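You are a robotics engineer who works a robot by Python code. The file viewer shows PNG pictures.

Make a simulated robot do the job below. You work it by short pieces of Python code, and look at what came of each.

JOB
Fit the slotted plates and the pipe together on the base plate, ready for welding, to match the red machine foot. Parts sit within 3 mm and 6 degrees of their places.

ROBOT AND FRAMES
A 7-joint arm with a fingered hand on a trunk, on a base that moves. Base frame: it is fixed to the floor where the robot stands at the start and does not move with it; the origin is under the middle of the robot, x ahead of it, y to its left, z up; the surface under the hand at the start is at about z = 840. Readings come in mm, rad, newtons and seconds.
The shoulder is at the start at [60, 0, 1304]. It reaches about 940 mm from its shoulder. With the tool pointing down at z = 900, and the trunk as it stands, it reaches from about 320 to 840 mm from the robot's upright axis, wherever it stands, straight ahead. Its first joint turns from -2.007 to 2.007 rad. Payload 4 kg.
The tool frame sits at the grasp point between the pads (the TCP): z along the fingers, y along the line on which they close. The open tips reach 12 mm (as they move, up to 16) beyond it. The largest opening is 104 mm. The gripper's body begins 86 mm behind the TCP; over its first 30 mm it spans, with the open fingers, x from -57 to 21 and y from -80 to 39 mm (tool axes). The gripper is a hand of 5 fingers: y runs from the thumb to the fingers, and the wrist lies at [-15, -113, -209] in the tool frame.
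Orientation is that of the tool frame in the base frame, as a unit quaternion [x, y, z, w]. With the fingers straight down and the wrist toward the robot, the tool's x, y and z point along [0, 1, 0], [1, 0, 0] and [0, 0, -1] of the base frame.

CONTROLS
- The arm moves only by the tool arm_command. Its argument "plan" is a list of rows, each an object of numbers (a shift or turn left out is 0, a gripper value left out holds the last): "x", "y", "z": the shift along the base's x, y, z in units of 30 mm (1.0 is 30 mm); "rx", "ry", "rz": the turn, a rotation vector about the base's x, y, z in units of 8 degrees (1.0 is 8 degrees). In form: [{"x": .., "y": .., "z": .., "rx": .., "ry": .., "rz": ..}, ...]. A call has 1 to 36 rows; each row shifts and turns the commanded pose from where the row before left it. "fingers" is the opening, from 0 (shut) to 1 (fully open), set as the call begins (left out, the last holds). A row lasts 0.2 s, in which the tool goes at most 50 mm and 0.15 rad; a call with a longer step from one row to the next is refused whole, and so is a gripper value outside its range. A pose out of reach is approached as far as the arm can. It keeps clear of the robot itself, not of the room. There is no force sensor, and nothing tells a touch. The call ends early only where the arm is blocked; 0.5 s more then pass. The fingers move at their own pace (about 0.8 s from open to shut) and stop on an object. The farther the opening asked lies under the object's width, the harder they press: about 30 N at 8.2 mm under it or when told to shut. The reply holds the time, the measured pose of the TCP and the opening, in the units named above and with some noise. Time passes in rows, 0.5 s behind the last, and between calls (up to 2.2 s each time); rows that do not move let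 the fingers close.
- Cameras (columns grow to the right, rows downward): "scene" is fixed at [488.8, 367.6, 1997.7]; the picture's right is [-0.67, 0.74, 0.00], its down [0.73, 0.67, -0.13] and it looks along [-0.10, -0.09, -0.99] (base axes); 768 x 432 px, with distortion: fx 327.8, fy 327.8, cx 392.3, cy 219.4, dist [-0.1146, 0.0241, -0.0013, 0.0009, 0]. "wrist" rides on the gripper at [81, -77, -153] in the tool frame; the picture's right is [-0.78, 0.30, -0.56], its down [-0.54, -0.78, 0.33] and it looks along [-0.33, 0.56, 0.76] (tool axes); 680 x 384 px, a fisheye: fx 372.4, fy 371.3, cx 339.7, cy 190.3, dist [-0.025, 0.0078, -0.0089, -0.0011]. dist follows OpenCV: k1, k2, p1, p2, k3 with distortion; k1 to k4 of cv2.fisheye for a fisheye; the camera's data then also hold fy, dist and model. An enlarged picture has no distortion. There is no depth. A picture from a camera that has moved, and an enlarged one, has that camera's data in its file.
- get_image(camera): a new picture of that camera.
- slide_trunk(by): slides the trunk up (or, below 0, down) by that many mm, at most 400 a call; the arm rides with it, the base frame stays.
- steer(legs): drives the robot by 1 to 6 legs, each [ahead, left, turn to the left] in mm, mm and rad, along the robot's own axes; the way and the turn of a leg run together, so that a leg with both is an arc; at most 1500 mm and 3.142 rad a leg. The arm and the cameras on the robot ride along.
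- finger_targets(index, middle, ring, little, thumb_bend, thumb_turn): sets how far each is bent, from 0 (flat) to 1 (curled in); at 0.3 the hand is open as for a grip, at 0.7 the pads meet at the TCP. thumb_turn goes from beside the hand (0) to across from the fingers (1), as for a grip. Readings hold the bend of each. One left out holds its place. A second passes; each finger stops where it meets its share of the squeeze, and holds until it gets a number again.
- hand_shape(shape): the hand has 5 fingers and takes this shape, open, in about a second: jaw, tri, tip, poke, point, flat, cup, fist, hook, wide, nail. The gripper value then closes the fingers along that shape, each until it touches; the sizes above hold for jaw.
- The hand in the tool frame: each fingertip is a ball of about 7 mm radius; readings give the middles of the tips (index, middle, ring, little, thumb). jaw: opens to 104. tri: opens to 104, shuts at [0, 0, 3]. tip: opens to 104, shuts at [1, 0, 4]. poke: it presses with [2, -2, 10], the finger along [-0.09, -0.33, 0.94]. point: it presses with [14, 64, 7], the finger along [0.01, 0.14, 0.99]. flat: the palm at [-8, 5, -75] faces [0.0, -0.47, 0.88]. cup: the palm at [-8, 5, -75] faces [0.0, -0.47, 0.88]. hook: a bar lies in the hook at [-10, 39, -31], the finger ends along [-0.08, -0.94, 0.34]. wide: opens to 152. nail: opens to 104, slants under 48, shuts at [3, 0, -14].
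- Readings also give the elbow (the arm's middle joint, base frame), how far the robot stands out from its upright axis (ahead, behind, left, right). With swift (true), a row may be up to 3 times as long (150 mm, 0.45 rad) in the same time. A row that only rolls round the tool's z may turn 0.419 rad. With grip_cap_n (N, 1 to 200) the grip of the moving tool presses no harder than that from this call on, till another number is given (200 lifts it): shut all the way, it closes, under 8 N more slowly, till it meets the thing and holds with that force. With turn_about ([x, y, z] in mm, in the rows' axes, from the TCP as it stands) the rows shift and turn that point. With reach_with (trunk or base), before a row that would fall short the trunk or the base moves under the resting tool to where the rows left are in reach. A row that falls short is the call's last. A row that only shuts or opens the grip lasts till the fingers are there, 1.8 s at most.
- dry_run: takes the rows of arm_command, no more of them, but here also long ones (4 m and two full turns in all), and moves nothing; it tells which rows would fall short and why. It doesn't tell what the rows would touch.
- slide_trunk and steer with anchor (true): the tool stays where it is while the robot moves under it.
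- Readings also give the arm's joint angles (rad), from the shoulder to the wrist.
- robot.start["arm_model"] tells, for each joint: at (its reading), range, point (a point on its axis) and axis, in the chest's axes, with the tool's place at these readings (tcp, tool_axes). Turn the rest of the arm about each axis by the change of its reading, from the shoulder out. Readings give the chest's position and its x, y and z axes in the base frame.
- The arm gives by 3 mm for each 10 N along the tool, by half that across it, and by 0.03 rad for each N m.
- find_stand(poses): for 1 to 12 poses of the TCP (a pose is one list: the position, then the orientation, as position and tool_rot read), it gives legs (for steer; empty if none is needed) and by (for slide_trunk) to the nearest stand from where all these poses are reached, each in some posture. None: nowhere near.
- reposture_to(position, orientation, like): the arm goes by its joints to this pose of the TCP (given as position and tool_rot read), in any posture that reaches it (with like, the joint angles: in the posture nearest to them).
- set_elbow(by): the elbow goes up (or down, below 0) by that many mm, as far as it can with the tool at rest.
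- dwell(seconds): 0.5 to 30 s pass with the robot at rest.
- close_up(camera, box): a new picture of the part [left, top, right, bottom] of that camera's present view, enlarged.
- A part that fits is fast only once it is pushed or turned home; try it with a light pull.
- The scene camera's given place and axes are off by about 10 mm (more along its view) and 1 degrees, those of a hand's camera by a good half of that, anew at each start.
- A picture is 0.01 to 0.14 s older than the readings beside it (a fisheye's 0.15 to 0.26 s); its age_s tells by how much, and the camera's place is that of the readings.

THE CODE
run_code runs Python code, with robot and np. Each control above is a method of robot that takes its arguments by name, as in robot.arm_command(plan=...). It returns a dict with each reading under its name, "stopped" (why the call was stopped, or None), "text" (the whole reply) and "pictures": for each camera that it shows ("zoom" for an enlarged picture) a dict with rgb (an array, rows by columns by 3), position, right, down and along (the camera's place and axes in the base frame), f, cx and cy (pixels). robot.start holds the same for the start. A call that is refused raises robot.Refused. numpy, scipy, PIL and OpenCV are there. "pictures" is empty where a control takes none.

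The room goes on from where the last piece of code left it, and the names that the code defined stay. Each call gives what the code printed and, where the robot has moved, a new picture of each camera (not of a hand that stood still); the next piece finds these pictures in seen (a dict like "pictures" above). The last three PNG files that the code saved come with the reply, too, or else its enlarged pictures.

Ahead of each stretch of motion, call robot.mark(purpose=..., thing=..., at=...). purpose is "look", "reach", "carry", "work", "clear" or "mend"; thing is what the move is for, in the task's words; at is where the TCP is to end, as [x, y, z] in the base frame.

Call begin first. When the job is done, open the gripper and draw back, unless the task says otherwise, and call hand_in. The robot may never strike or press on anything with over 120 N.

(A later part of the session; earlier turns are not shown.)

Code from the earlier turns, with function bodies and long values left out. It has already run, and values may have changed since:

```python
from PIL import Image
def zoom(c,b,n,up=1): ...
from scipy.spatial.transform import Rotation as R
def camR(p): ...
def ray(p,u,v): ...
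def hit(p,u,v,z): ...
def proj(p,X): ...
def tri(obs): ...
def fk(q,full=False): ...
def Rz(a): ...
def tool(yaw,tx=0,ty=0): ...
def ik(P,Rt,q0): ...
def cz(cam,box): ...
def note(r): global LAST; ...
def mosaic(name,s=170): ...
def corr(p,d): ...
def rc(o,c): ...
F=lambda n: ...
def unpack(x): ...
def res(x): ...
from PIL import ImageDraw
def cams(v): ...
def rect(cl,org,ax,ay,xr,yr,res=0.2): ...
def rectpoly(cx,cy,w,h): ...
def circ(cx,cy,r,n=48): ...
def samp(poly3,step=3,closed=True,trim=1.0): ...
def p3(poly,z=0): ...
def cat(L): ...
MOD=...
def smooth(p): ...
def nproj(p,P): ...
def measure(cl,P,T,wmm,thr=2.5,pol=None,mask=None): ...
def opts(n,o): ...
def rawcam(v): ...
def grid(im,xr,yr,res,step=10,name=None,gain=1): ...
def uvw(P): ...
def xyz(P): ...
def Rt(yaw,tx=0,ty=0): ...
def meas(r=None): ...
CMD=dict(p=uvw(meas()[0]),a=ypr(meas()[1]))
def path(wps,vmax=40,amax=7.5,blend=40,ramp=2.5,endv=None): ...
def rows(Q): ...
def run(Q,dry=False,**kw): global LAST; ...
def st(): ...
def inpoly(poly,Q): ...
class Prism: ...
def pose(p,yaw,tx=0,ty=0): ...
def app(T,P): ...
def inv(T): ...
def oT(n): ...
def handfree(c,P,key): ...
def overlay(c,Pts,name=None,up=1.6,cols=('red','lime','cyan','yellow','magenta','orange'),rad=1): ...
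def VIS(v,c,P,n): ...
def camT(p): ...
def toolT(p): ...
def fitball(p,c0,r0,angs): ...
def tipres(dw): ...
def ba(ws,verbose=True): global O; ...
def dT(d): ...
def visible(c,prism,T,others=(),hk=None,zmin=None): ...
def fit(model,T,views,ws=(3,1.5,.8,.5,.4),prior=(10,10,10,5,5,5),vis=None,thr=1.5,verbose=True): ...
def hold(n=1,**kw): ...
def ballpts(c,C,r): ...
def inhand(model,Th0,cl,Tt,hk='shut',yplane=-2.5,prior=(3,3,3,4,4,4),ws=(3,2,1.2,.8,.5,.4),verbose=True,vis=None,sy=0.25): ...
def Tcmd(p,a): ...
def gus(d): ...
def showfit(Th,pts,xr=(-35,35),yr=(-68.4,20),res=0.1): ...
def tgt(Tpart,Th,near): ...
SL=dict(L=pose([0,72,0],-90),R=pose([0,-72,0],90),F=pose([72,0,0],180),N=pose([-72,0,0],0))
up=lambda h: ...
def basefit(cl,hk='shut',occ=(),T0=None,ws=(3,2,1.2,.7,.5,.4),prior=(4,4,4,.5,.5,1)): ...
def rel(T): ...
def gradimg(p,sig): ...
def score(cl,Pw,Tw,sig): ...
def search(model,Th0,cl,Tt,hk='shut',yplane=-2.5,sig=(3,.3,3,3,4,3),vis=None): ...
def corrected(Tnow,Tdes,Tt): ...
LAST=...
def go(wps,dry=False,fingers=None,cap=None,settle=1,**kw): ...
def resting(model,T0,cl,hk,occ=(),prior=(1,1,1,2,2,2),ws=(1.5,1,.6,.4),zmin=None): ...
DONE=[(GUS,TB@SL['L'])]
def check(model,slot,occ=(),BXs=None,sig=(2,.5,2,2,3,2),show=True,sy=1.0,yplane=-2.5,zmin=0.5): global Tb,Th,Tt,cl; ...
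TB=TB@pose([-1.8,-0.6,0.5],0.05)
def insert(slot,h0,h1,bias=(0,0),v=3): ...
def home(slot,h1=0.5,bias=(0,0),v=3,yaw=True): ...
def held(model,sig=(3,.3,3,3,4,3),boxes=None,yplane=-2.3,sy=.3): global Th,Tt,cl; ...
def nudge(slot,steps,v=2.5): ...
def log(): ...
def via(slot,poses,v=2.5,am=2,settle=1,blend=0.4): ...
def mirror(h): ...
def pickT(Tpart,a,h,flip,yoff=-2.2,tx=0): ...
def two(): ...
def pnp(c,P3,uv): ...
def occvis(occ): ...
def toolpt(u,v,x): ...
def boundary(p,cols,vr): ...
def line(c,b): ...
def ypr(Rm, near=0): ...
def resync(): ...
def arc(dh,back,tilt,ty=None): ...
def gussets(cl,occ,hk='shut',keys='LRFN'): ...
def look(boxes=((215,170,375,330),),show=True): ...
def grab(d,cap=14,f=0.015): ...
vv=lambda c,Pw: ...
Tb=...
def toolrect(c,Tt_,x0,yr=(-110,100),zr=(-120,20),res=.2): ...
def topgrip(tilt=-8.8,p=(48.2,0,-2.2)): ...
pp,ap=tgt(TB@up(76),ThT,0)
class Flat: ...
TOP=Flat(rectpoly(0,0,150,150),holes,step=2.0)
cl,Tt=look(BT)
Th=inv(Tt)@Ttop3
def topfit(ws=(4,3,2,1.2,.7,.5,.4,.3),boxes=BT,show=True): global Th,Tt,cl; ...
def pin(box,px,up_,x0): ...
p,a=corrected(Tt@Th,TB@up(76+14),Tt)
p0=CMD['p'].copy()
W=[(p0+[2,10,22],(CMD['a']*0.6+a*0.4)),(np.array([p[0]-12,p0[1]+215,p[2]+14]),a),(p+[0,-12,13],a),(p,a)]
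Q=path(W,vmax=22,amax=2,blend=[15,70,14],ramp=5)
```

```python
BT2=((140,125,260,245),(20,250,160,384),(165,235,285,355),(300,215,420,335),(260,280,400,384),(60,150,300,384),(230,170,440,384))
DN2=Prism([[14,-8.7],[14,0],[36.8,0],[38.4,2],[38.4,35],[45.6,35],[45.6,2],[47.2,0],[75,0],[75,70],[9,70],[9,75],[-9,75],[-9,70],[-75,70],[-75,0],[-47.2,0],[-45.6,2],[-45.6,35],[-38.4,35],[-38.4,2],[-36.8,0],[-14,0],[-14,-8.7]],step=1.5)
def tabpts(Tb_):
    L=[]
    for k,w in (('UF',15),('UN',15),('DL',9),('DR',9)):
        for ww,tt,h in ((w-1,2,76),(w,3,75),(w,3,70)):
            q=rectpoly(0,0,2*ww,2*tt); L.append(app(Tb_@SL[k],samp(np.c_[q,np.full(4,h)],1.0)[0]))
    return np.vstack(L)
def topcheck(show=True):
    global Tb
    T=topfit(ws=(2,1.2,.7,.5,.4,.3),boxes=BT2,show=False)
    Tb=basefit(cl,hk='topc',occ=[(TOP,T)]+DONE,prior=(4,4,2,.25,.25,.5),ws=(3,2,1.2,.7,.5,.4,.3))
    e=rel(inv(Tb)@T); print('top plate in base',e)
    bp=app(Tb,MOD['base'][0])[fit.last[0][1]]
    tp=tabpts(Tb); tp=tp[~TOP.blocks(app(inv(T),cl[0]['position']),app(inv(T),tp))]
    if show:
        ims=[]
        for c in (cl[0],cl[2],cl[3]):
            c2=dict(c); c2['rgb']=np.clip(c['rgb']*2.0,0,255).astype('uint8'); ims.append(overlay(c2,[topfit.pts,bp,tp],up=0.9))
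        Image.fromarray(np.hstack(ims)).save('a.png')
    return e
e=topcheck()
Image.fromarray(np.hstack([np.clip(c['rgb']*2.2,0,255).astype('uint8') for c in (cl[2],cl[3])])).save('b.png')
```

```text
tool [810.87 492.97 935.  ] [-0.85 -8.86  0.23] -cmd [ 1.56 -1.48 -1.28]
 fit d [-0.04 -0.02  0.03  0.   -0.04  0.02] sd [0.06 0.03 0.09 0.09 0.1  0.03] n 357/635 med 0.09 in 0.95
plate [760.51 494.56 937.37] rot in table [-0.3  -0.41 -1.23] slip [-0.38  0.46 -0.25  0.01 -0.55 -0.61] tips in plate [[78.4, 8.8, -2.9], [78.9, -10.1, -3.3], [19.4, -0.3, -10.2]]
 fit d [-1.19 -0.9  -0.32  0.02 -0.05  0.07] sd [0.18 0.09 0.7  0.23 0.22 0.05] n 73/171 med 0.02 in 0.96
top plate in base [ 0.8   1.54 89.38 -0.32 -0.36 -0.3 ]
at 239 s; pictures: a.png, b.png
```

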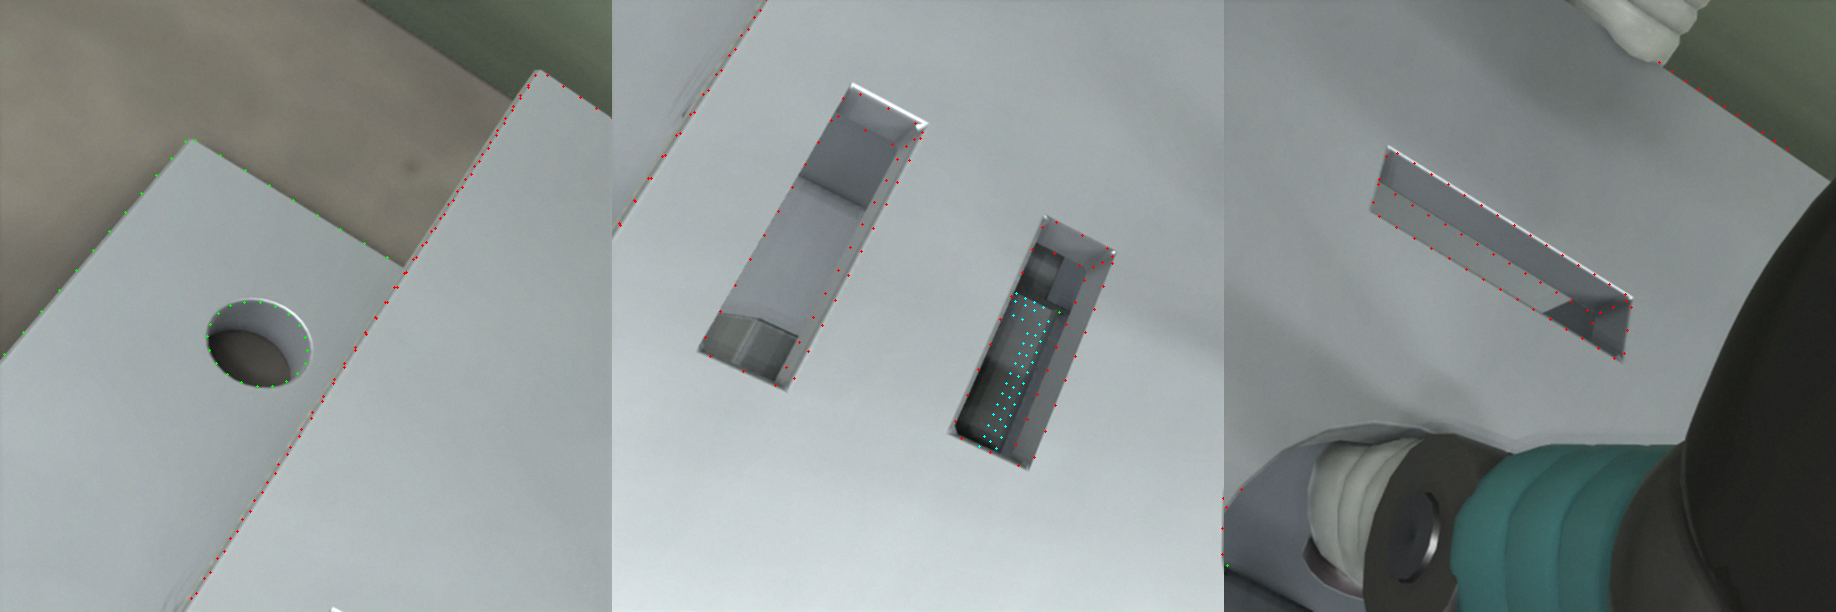

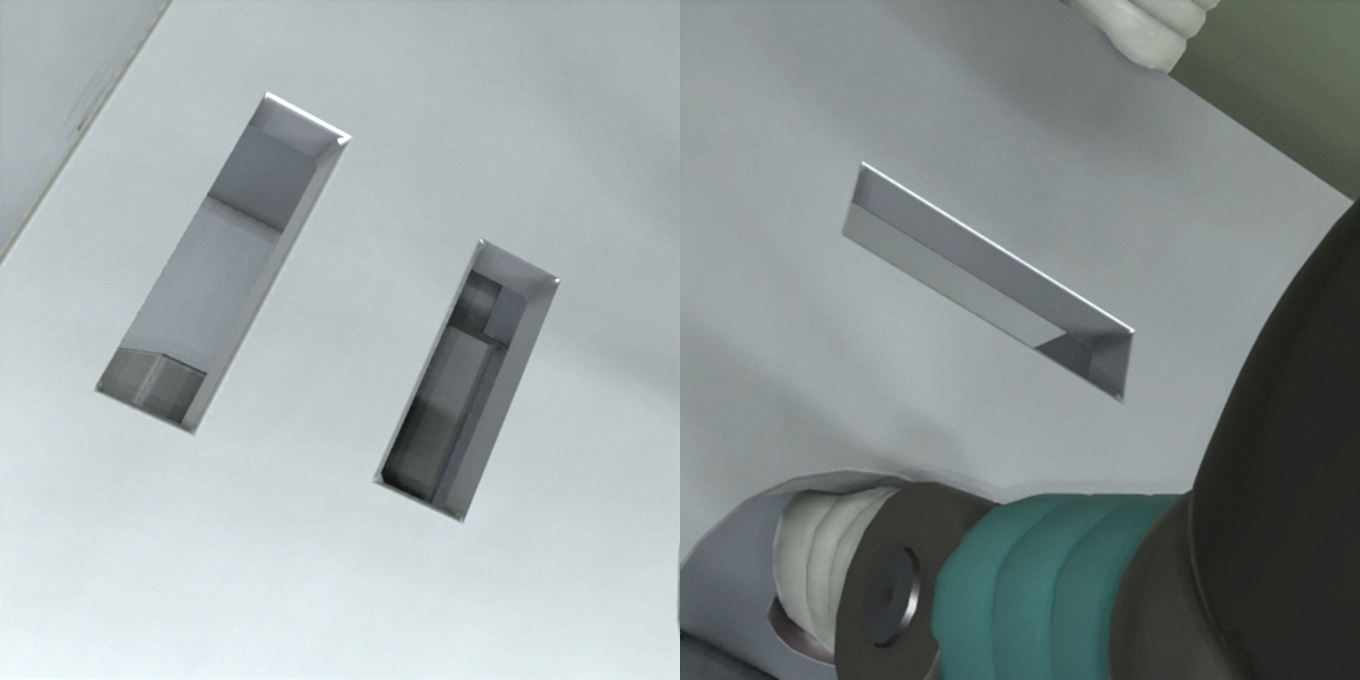

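```python
I4=np.eye(4)
via(I4,[(0,0,86.5,0,0,0),(0,0,83.5,0,0,0)],v=2.5,am=0.5)
e=topcheck()
Image.fromarray(np.hstack([np.clip(c['rgb']*2.2,0,255).astype('uint8') for c in (cl[2],cl[3])])).save('b.png')
```

```text
t 240.2 cmd [808.48 493.21 930.08] [-0.67 -8.63  0.7 ] meas-cmd [ 1.58 -2.61 -0.38] [-0.2  -0.11  0.18] grip 39.9 q [-0.663, 1.299, -0.513, 1.417, -0.112, -0.218, 0.822] chest z 1303.5
tool [810.32 491.61 929.79] [-0.75 -8.76  0.9 ] -cmd [ 1.84 -1.59 -0.29]
 fit d [-0.11  0.06  0.46  0.43  0.36  0.27] sd [0.06 0.03 0.09 0.08 0.09 0.03] n 359/635 med 0.08 in 0.90
plate [759.85 493.1  932.73] rot in table [ 0.81  0.04 -0.81] slip [-0.49  0.53  0.21  0.45 -0.2  -0.34] tips in plate [[78.6, 8.3, -3.0], [79.0, -10.5, -3.2], [19.6, -0.6, -10.5]]
 fit d [-0.59  0.42  1.11 -0.15  0.24  0.25] sd [0.19 0.07 0.2  0.2  0.17 0.04] n 86/180 med 0.04 in 0.91
top plate in base [-0.88 -1.5  83.3   0.96 -0.2  -0.06]
at 240 s; pictures: scene, wrist, a.png, b.png
```

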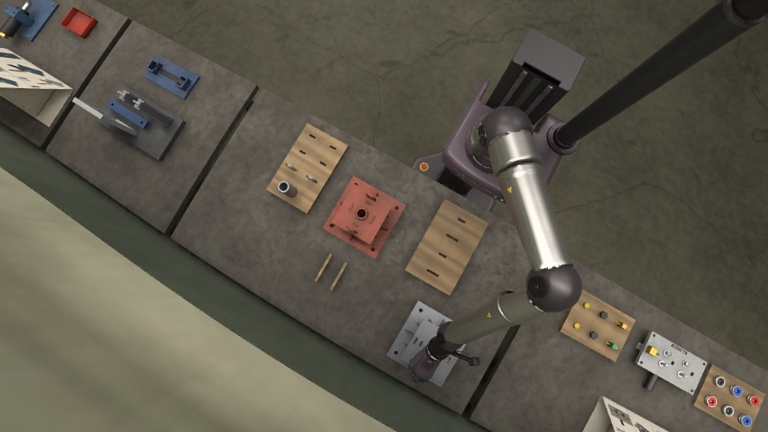

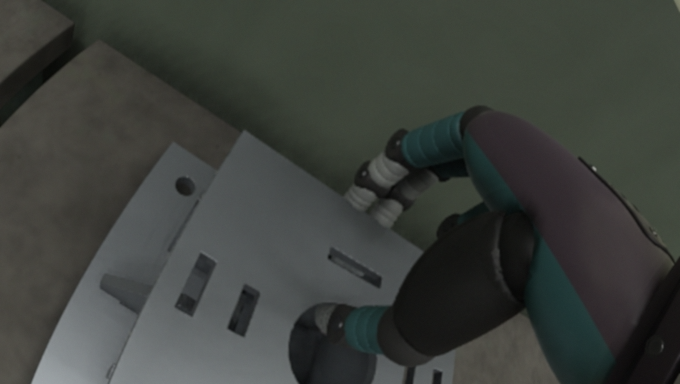

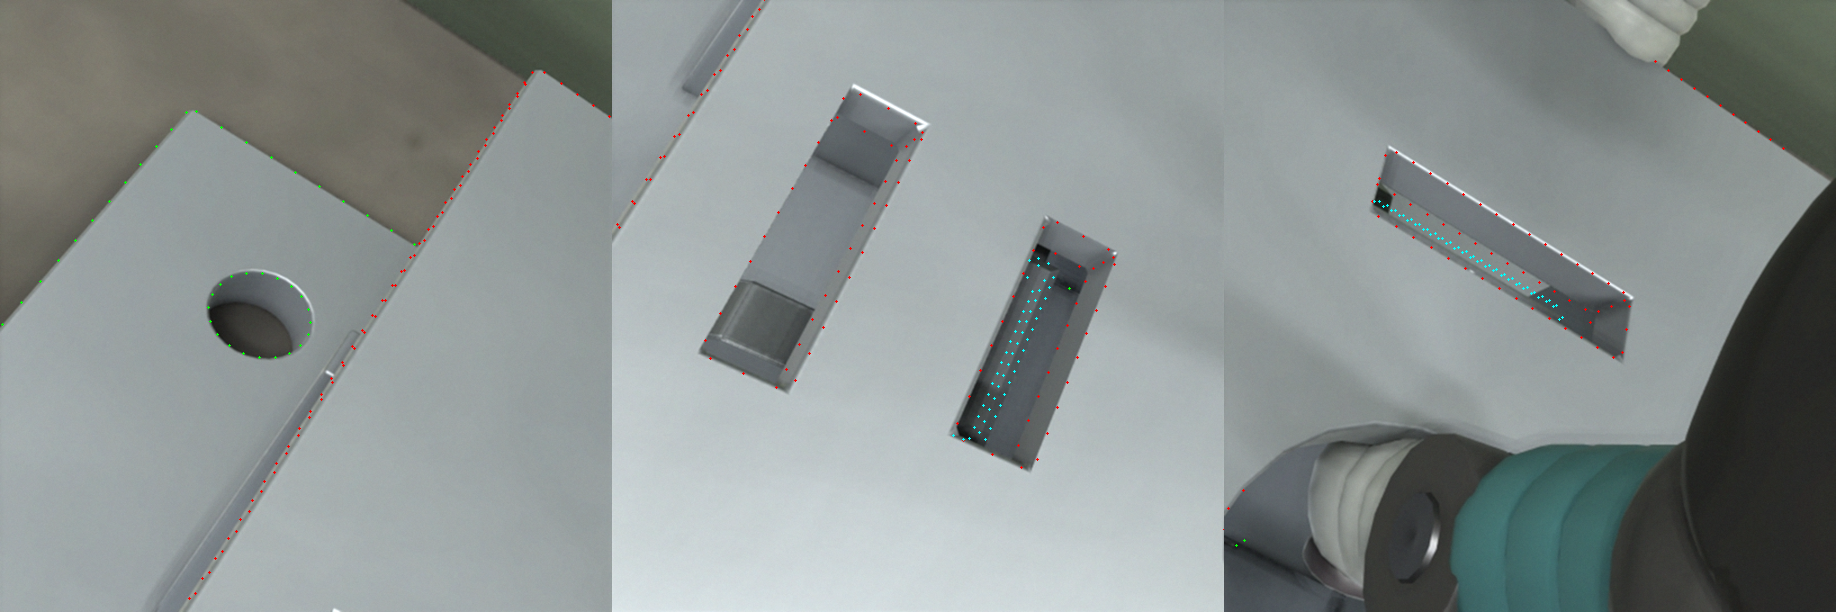

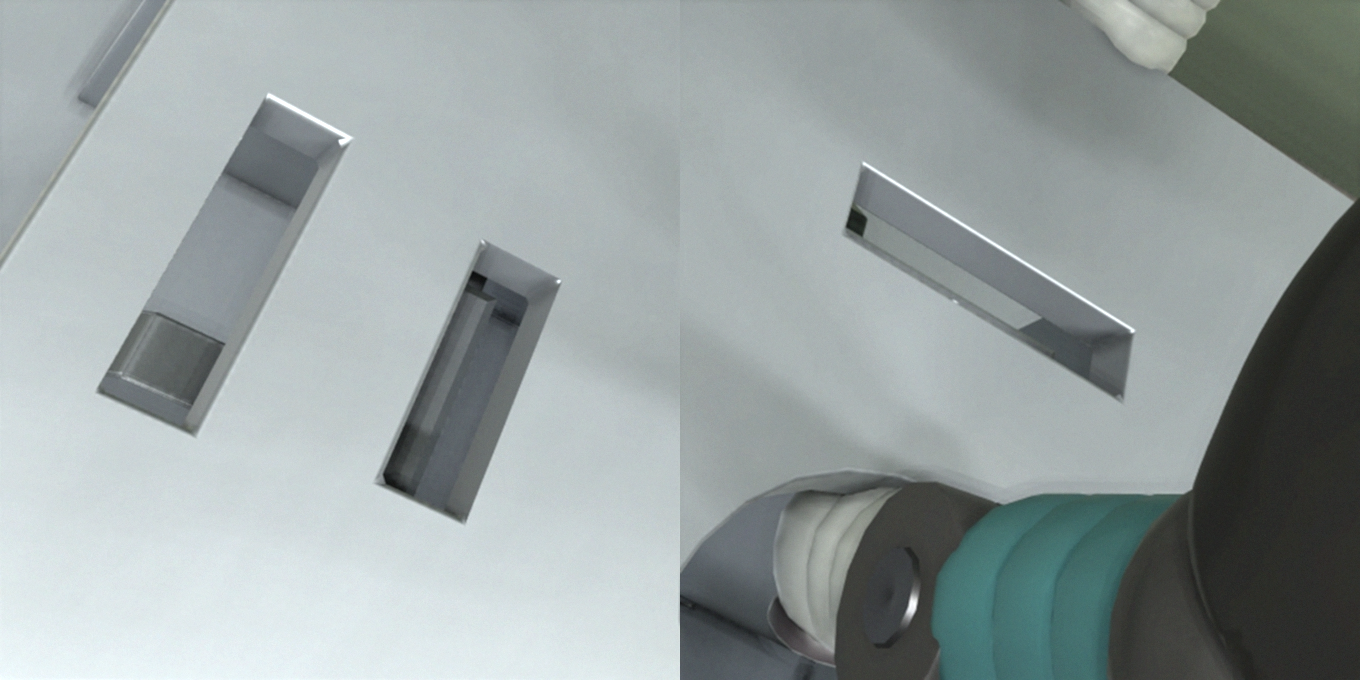

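```python
def slotview(T,hplate,cx,cy,w,h,dz=None,res=.04,gain=2.4,m=4):
    """view rectified on the plane of the tab tops, in top plate coordinates; red = slot outline dropped straight down"""
    z=76-hplate if dz is None else dz
    Tq=T.copy(); Tq[:3,:3]=Tb[:3,:3]@R.from_euler('z',rel(inv(Tb)@T)[5],degrees=True).as_matrix()
    org=app(Tq,np.array([cx,cy,z])); xr=(-w/2-m,w/2+m); yr=(-h/2-m,h/2+m)
    im=rect(cl,org,-Tq[:3,1],-Tq[:3,0],(yr[0],yr[1]),(xr[0],xr[1]),res)
    im=Image.fromarray(np.clip(im*gain,0,255).astype('uint8')); d=ImageDraw.Draw(im)
    f=lambda a,b:((a-yr[0])/res,(b-xr[0])/res)
    d.rectangle([f(-h/2,-w/2),f(h/2,w/2)],outline='red')
    for a in range(int(yr[0]),int(yr[1])+1):
        for b in range(int(xr[0]),int(xr[1])+1):
            u,v=f(a,b); d.point([u,v],fill='yellow' if a and b else 'cyan')
    return im
T=Tt@Th
A=slotview(T,e[2],0,42,19.2,7.2); B=slotview(T,e[2],42,0,7.2,31.2)
im=Image.new('RGB',(A.width+B.width,max(A.height,B.height))); im.paste(A,(0,0)); im.paste(B,(A.width,0)); im.save('a.png')
print('camera in plate',app(inv(T),cl[0]['position']))
```

```text
camera in plate [-45.52  79.5  123.94]
at 240 s; pictures: a.png
```

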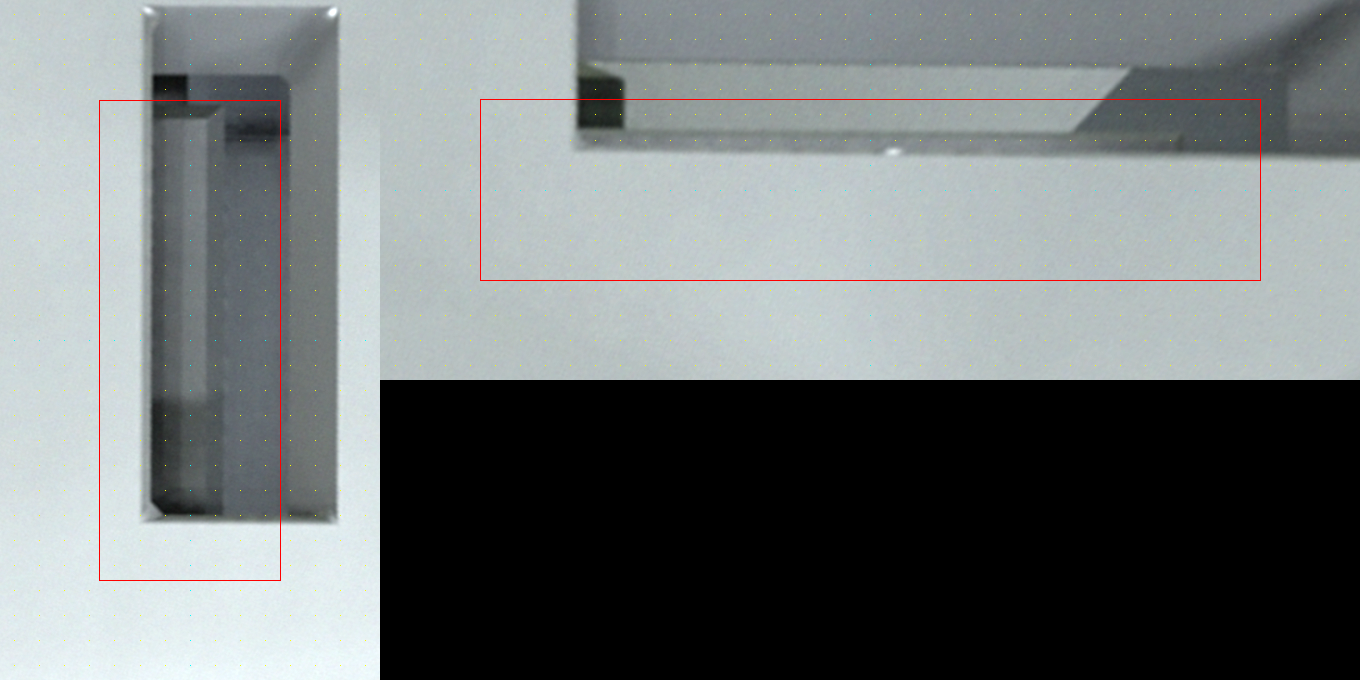

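```python
via(I4,[(-0.3,-0.15,82.9,0.4,-0.1,0)],v=2.0,am=0.5)
e=topcheck(show=False)
def slots():
    T=Tt@Th
    A=slotview(T,e[2],0,42,19.2,7.2); B=slotview(T,e[2],42,0,7.2,31.2)
    im=Image.new('RGB',(A.width+B.width,max(A.height,B.height))); im.paste(A,(0,0)); im.paste(B,(A.width,0)); im.save('a.png')
slots()
```

```text
t 240.9 cmd [809.07 494.57 929.6 ] [-0.56 -8.54  0.14] meas-cmd [-0.93 -2.92 -0.8 ] [-0.15  0.03  0.1 ] grip 39.9 q [-0.672, 1.304, -0.52, 1.412, -0.106, -0.206, 0.82] chest z 1303.5
tool [810.36 491.79 928.81] [-0.81 -8.44  0.21] -cmd [ 1.28 -2.78 -0.79]
 fit d [ 0.1  -0.17 -0.42 -0.31 -0.31 -0.21] sd [0.06 0.03 0.09 0.09 0.09 0.03] n 359/635 med 0.09 in 0.94
plate [760.   493.24 931.59] rot in table [-0.19  0.05 -1.14] slip [-0.39  0.36 -0.2   0.13 -0.51 -0.56] tips in plate [[78.5, 8.8, -2.9], [78.9, -10.1, -3.3], [19.4, -0.3, -10.2]]
 fit d [-0.53 -0.36 -0.56 -0.12  0.07  0.07] sd [0.12 0.06 0.4  0.2  0.15 0.04] n 81/179 med 0.03 in 0.94
top plate in base [-0.54 -0.54 83.84 -0.07 -0.03 -0.2 ]
at 241 s; pictures: scene, wrist, a.png
```

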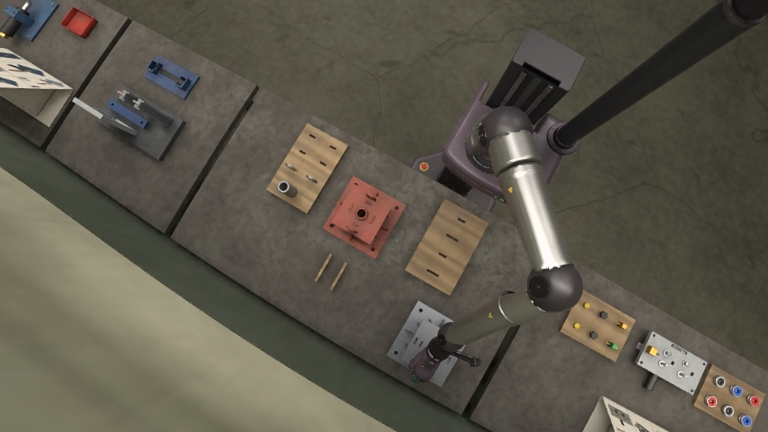

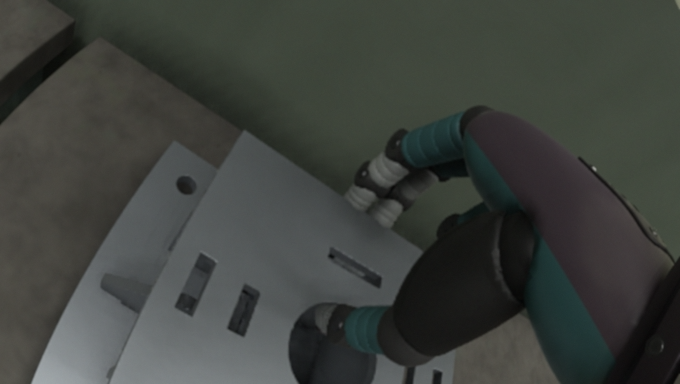

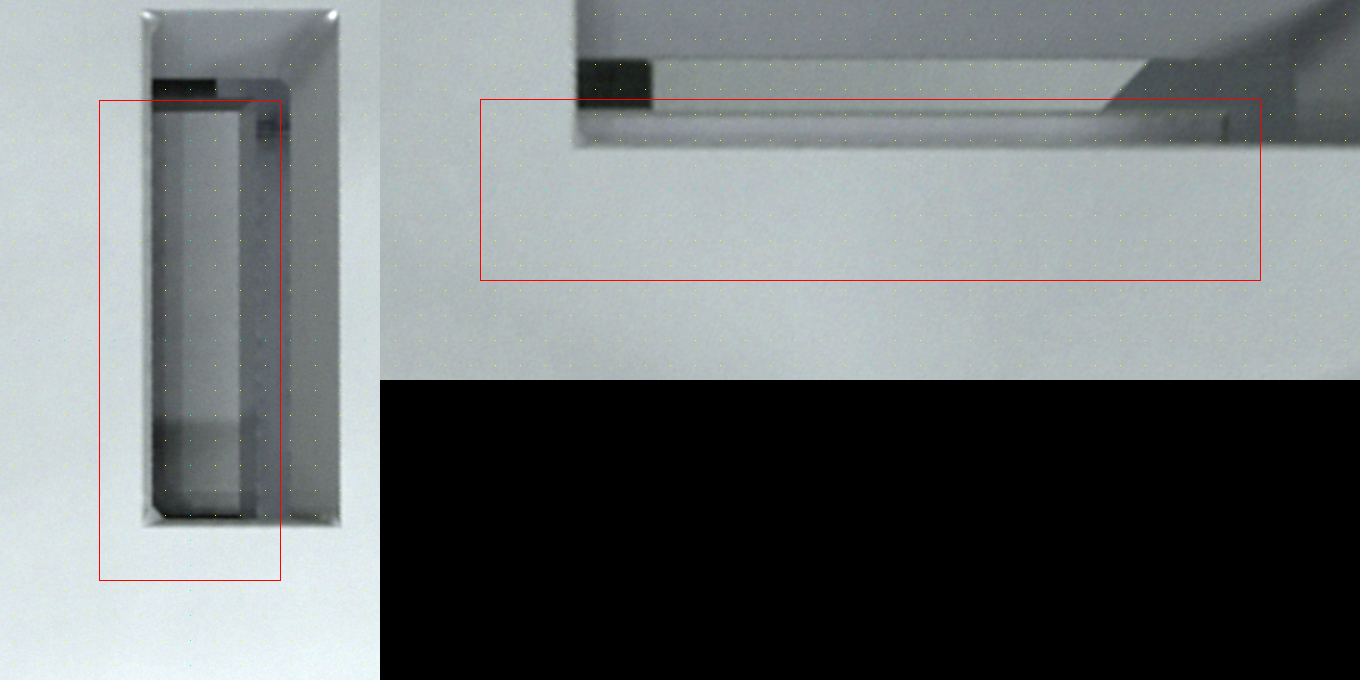

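```python
nudge(I4,[(0.7,0.2,-0.7),(0.7,0.2,-5.0)],v=1.6)
e=topcheck(show=False); slots()
```

```text
t 242.2 cmd [809.77 494.75 924.59] [-0.56 -8.54  0.14] meas-cmd [ 2.22 -2.43  0.91] [-0.15  0.03  0.1 ] grip 39.9 q [-0.67, 1.316, -0.52, 1.4, -0.103, -0.204, 0.822] chest z 1303.5
tool [812.79 492.98 924.8 ] [-0.85 -8.64  0.24] -cmd [ 3.02 -1.77  0.2 ]
 fit d [-0.09 -0.22 -0.17 -0.66 -0.12  0.2 ] sd [0.05 0.02 0.09 0.08 0.09 0.03] n 358/635 med 0.07 in 0.95
plate [762.33 494.25 927.24] rot in table [-0.82 -0.25 -0.98] slip [-0.48  0.14 -0.37 -0.53 -0.62 -0.36] tips in plate [[78.6, 8.8, -2.8], [79.0, -10.1, -3.4], [19.5, -0.0, -10.1]]
 fit d [ 1.15  0.66  0.13  0.05 -0.06  0.07] sd [0.13 0.07 0.26 0.19 0.16 0.04] n 81/177 med 0.03 in 0.93
top plate in base [ 0.29 -0.27 78.8  -0.87 -0.19 -0.04]
at 242 s; pictures: scene, wrist, a.png
```

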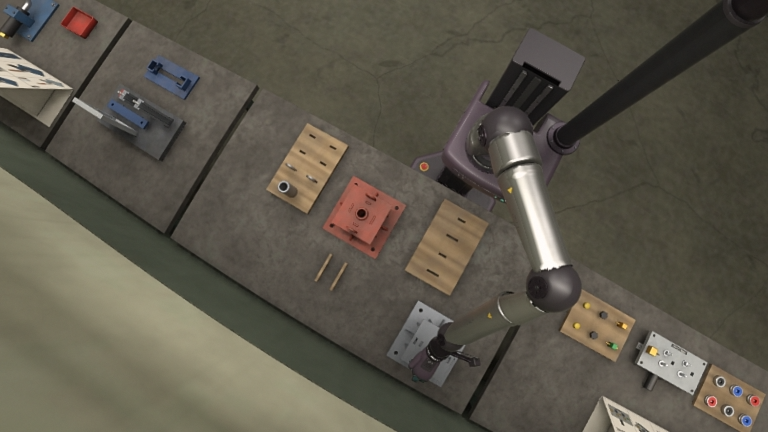

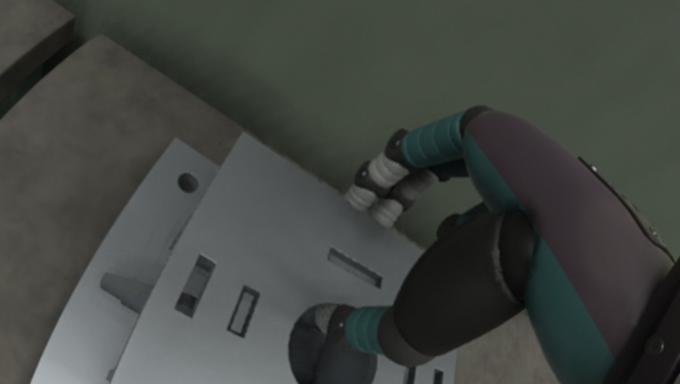

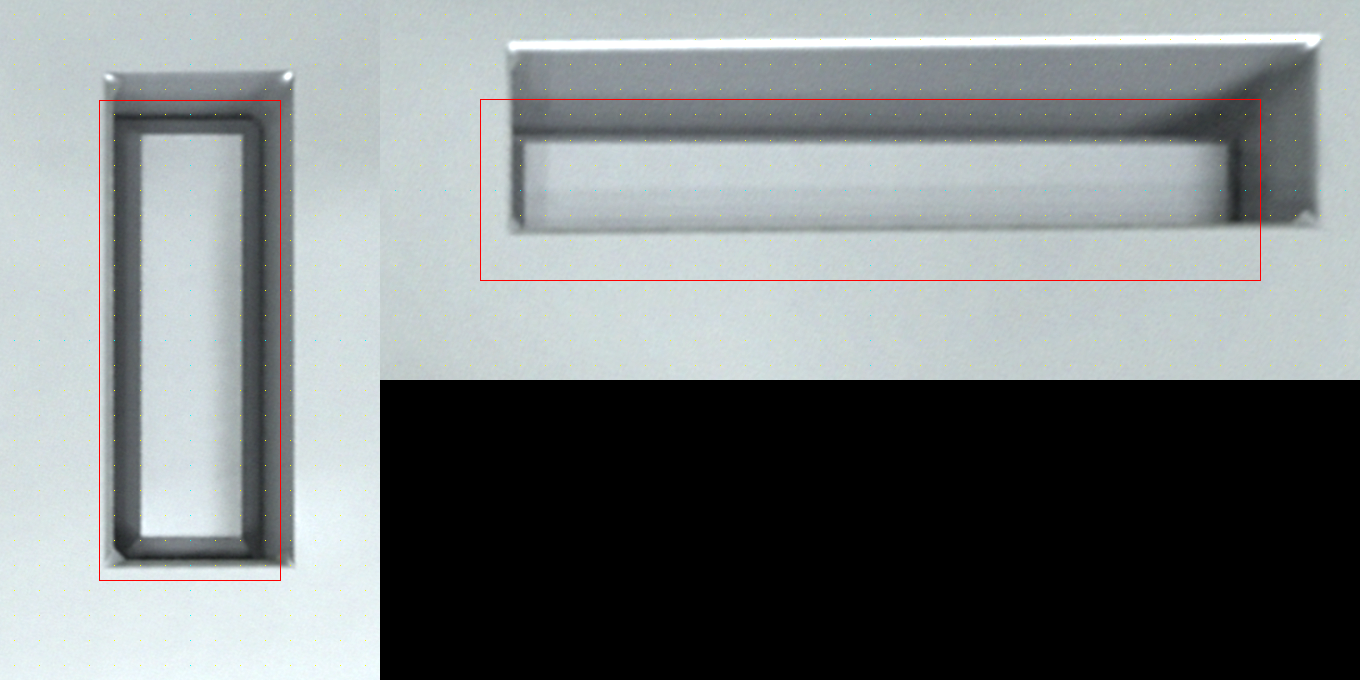

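```python
nudge(I4,[(0,0,-3.4)],v=1.6)
e=topcheck(show=False)
if e[2]<77.5:
    robot.mark(purpose='clear',thing='slotted top plate',at=[float(v) for v in xyz(CMD['p']+[0,0,60])])
    hold(2,fingers=0.66)
    print(LAST['fingertips'])
    cl,Tt=look(BT2)
    T=fit(TOP,Tt@Th,[(cl,'top')],ws=(3,2,1.2,.7,.5,.4,.3),prior=(4,4,4,4,4,3)); Th=inv(Tt)@T
    Tb=basefit(cl,hk='top',occ=[(TOP,T)]+DONE,prior=(4,4,2,.25,.25,.5),ws=(3,2,1.2,.7,.5,.4,.3))
    e=rel(inv(Tb)@T); print('top plate in base',e,'tips in plate',app(inv(Th),np.array(LAST['fingertips'])[[0,1,4]]).round(1).tolist())
Image.fromarray(np.hstack([np.clip(c['rgb']*1.6,0,255).astype('uint8') for c in (cl[5],cl[6])])).save('a.png')
```

```text
t 243.4 cmd [809.78 494.75 921.19] [-0.56 -8.54  0.14] meas-cmd [ 2.2  -1.61 -0.29] [-0.15  0.03  0.1 ] grip 39.9 q [-0.67, 1.325, -0.522, 1.393, -0.099, -0.204, 0.822] chest z 1303.5
tool [811.52 491.44 920.75] [-0.81 -8.57  0.19] -cmd [ 1.75 -3.31 -0.44]
 fit d [-0.   -0.22  0.11  0.29  0.15 -0.06] sd [0.07 0.03 0.1  0.09 0.1  0.03] n 337/635 med 0.10 in 0.97
plate [761.06 492.46 923.37] rot in table [-0.58 -0.03 -1.  ] slip [-0.49 -0.08 -0.26 -0.23 -0.47 -0.43] tips in plate [[78.6, 9.1, -2.8], [79.0, -9.8, -3.3], [19.5, 0.2, -10.1]]
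 fit d [-0.64 -1.23 -1.11  0.03 -0.04  0.14] sd [0.17 0.1  0.64 0.21 0.21 0.05] n 78/171 med 0.03 in 0.94
top plate in base [ 0.8  -0.22 76.17 -0.6  -0.   -0.13]
t 245.1 cmd [809.78 494.75 921.19] [-0.56 -8.54  0.14] meas-cmd [ 1.25 -1.71  0.01] [-0.15  0.1   0.19] grip 67.3 q [-0.67, 1.328, -0.52, 1.389, -0.098, -0.202, 0.822] chest z 1303.2
[[8.8, 40.6, 3.9], [-9.7, 42.1, 3.2], [-25.2, -6.0, -55.9], [-36.9, -7.5, -62.7], [0.3, -42.7, 3.2]]
tool [810.84 492.73 920.37] [-0.88 -8.41  0.2 ] -cmd [ 1.07 -2.02 -0.82]
 fit d [ 0.66 -0.26  0.42  0.33 -0.13  0.01] sd [0.05 0.03 0.1  0.09 0.1  0.04] n 337/645 med 0.10 in 0.97
 fit d [-0.75 -0.06 -0.25 -0.02  0.04  0.07] sd [0.13 0.07 0.19 0.19 0.16 0.04] n 82/178 med 0.03 in 0.94
top plate in base [ 0.77 -0.37 75.48 -0.22 -0.06 -0.13] tips in plate [[90.5, 9.1, -1.0], [91.9, -9.4, -0.3], [8.0, 0.4, -12.6]]
at 245 s; pictures: scene, wrist, a.png
```

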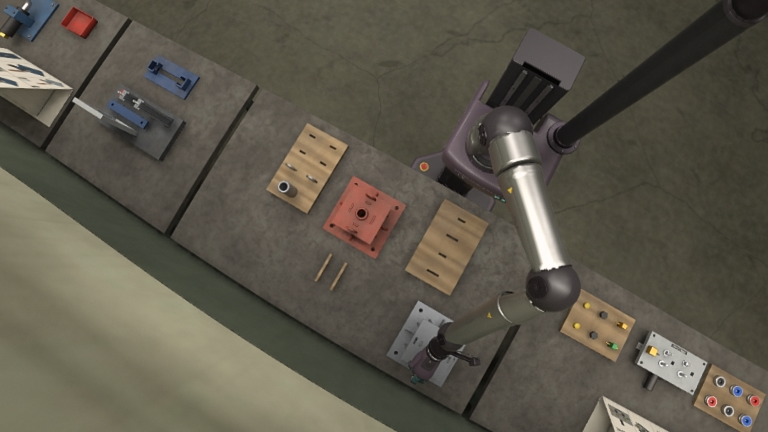

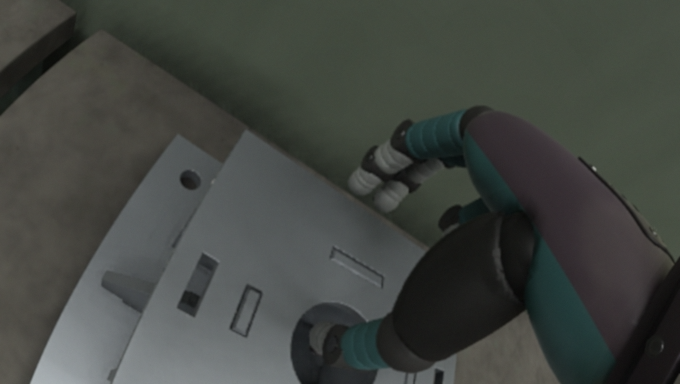

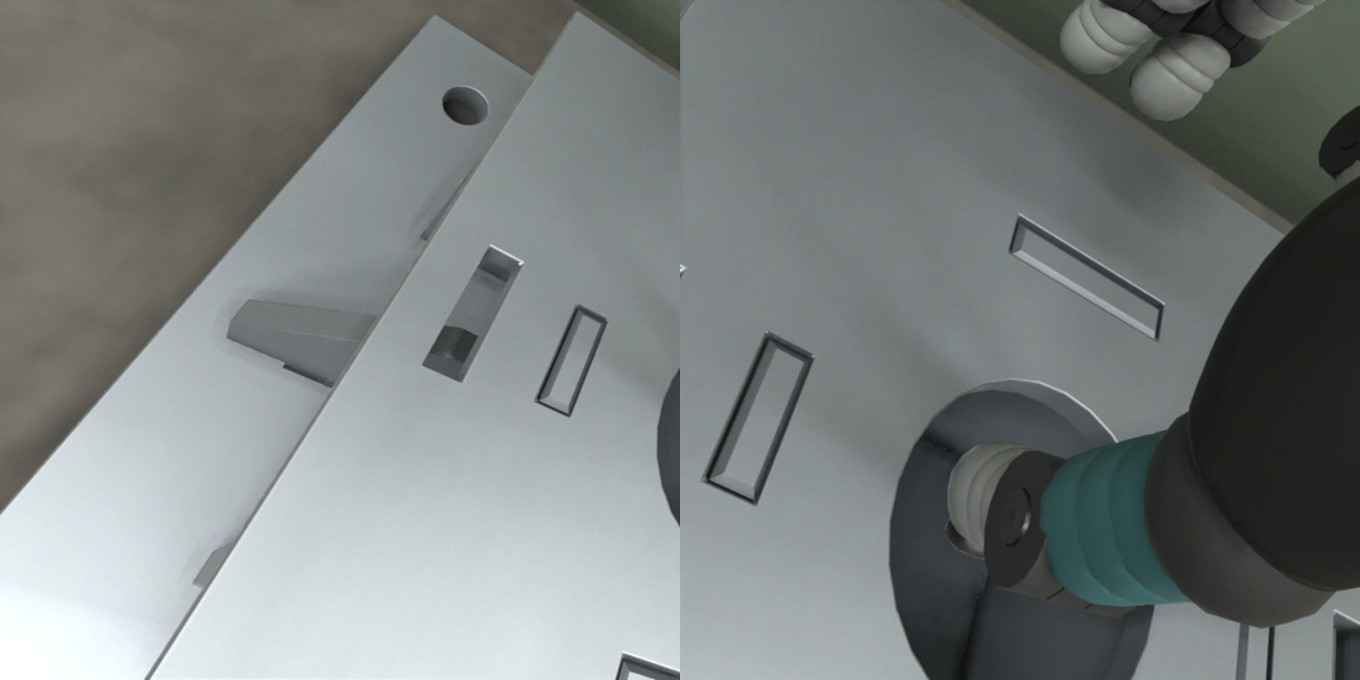

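```python
TT=pose([0.77,-0.37,76],-0.13)
DONE.append((TOP,TB@TT))
Tp0=oT('rA')@pose([105,0,0],0); pp0=uvw(Tp0[:3,3]); print(pp0)
off=np.array([2.0,-1.5,-0.5])
p0=CMD['p'].copy()
ph=np.array([pp0[0],pp0[1],946+17])-off
W=[(p0+[0,0,62],CMD['a']),(np.array([660,20,1000]),[-8,-3,0]),(ph+[6,12,22],[-15,0,0]),(ph,[-15,0,0])]
go(W,dry=True,blend=[30,150,20])
z=zoom('scene',[262,150,332,220],'a',2)
```

```text
[ 539.79 -198.01  856.18]
24 every row is in reach
fingertips at the last pose, as now bent (base frame): [[611.0, -67.0, 960.0], [611.0, -85.0, 960.0], [563.0, -99.0, 1020.0], [560.0, -111.0, 1026.0], [528.0, -73.0, 961.0]]
a 1992.2 973.7 431.0 (435, 768, 3)
at 245 s; pictures: scene, wrist, a.png
```

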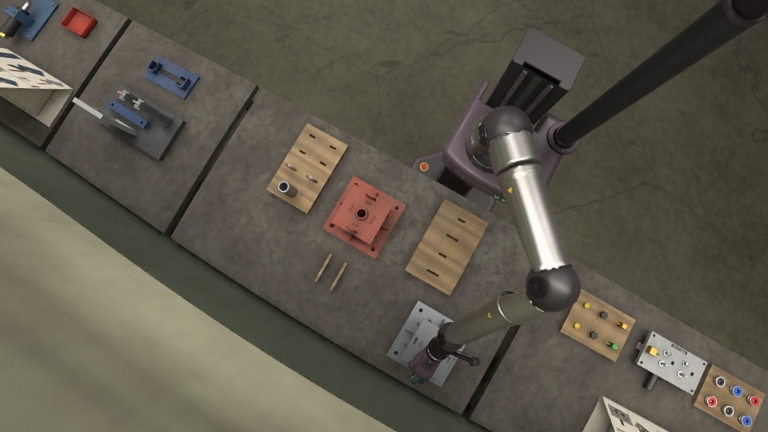

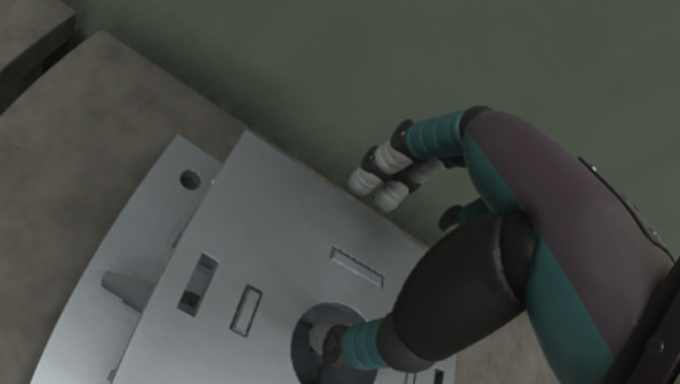

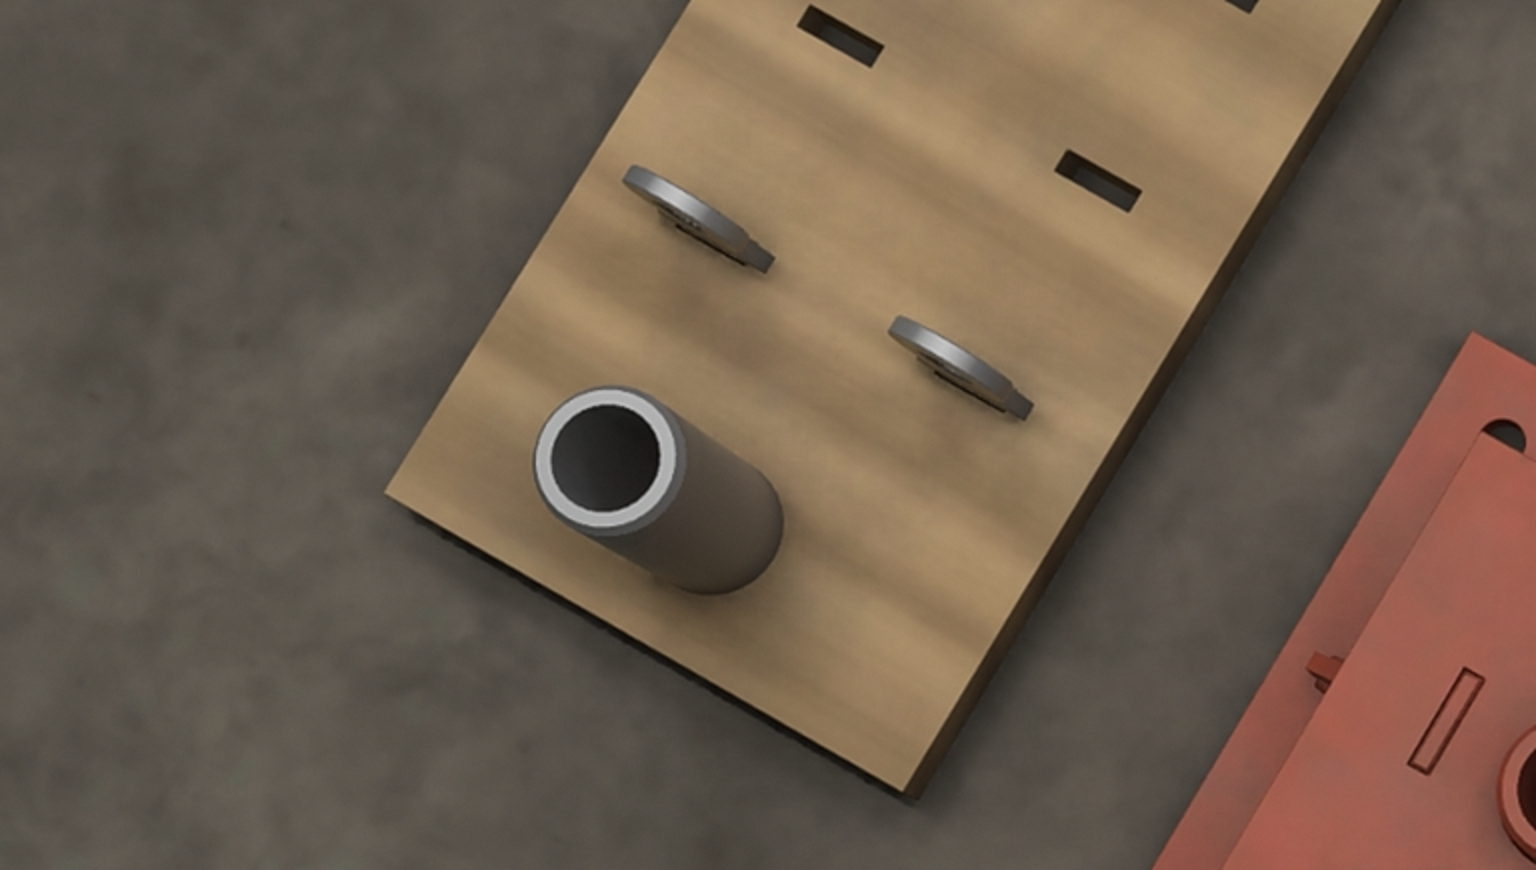

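```python
robot.mark(purpose='reach',thing='pipe',at=[float(v) for v in xyz([pp0[0],pp0[1],941])])
go(W,blend=[30,150,20],fingers=0.62)
print(LAST['fingertips'])
BPI=((230,200,410,380),(190,120,450,380))
cl,Tt=look(BPI)
def ring(r,z,n=72): a=np.arange(n)*2*np.pi/n; return np.c_[r*np.cos(a),r*np.sin(a),np.full(n,z)],np.c_[-np.sin(a),np.cos(a),np.zeros(n)]
pts=np.vstack([ring(r,z)[0] for r,z in((15,90),(19,90),(21,86),(21,0))])
Image.fromarray(np.hstack([overlay(cl[0],[app(Tp0,pts)],up=1.2),overlay(cl[1],[],up=1.2)])).save('a.png')
```

```text
t 251.0 cmd [ 537.79 -196.51  963.5 ] [-15.   0.   0.] meas-cmd [-0.21 -2.23 -0.7 ] [ 0.13 -0.24  0.09] grip 62.9 q [0.794, 1.278, -0.585, 1.243, -1.485, -0.871, 1.241] chest z 1304.6
[[9.1, 39.0, 4.6], [-8.5, 38.9, 4.2], [-24.7, -7.6, -54.9], [-36.0, -7.8, -60.5], [-0.2, -40.6, 2.6]]
tool [ 538.22 -197.95  962.39] [-15.02  -0.29   0.08] -cmd [ 0.43 -1.45 -1.11]
at 251 s; pictures: scene, wrist, a.png
```

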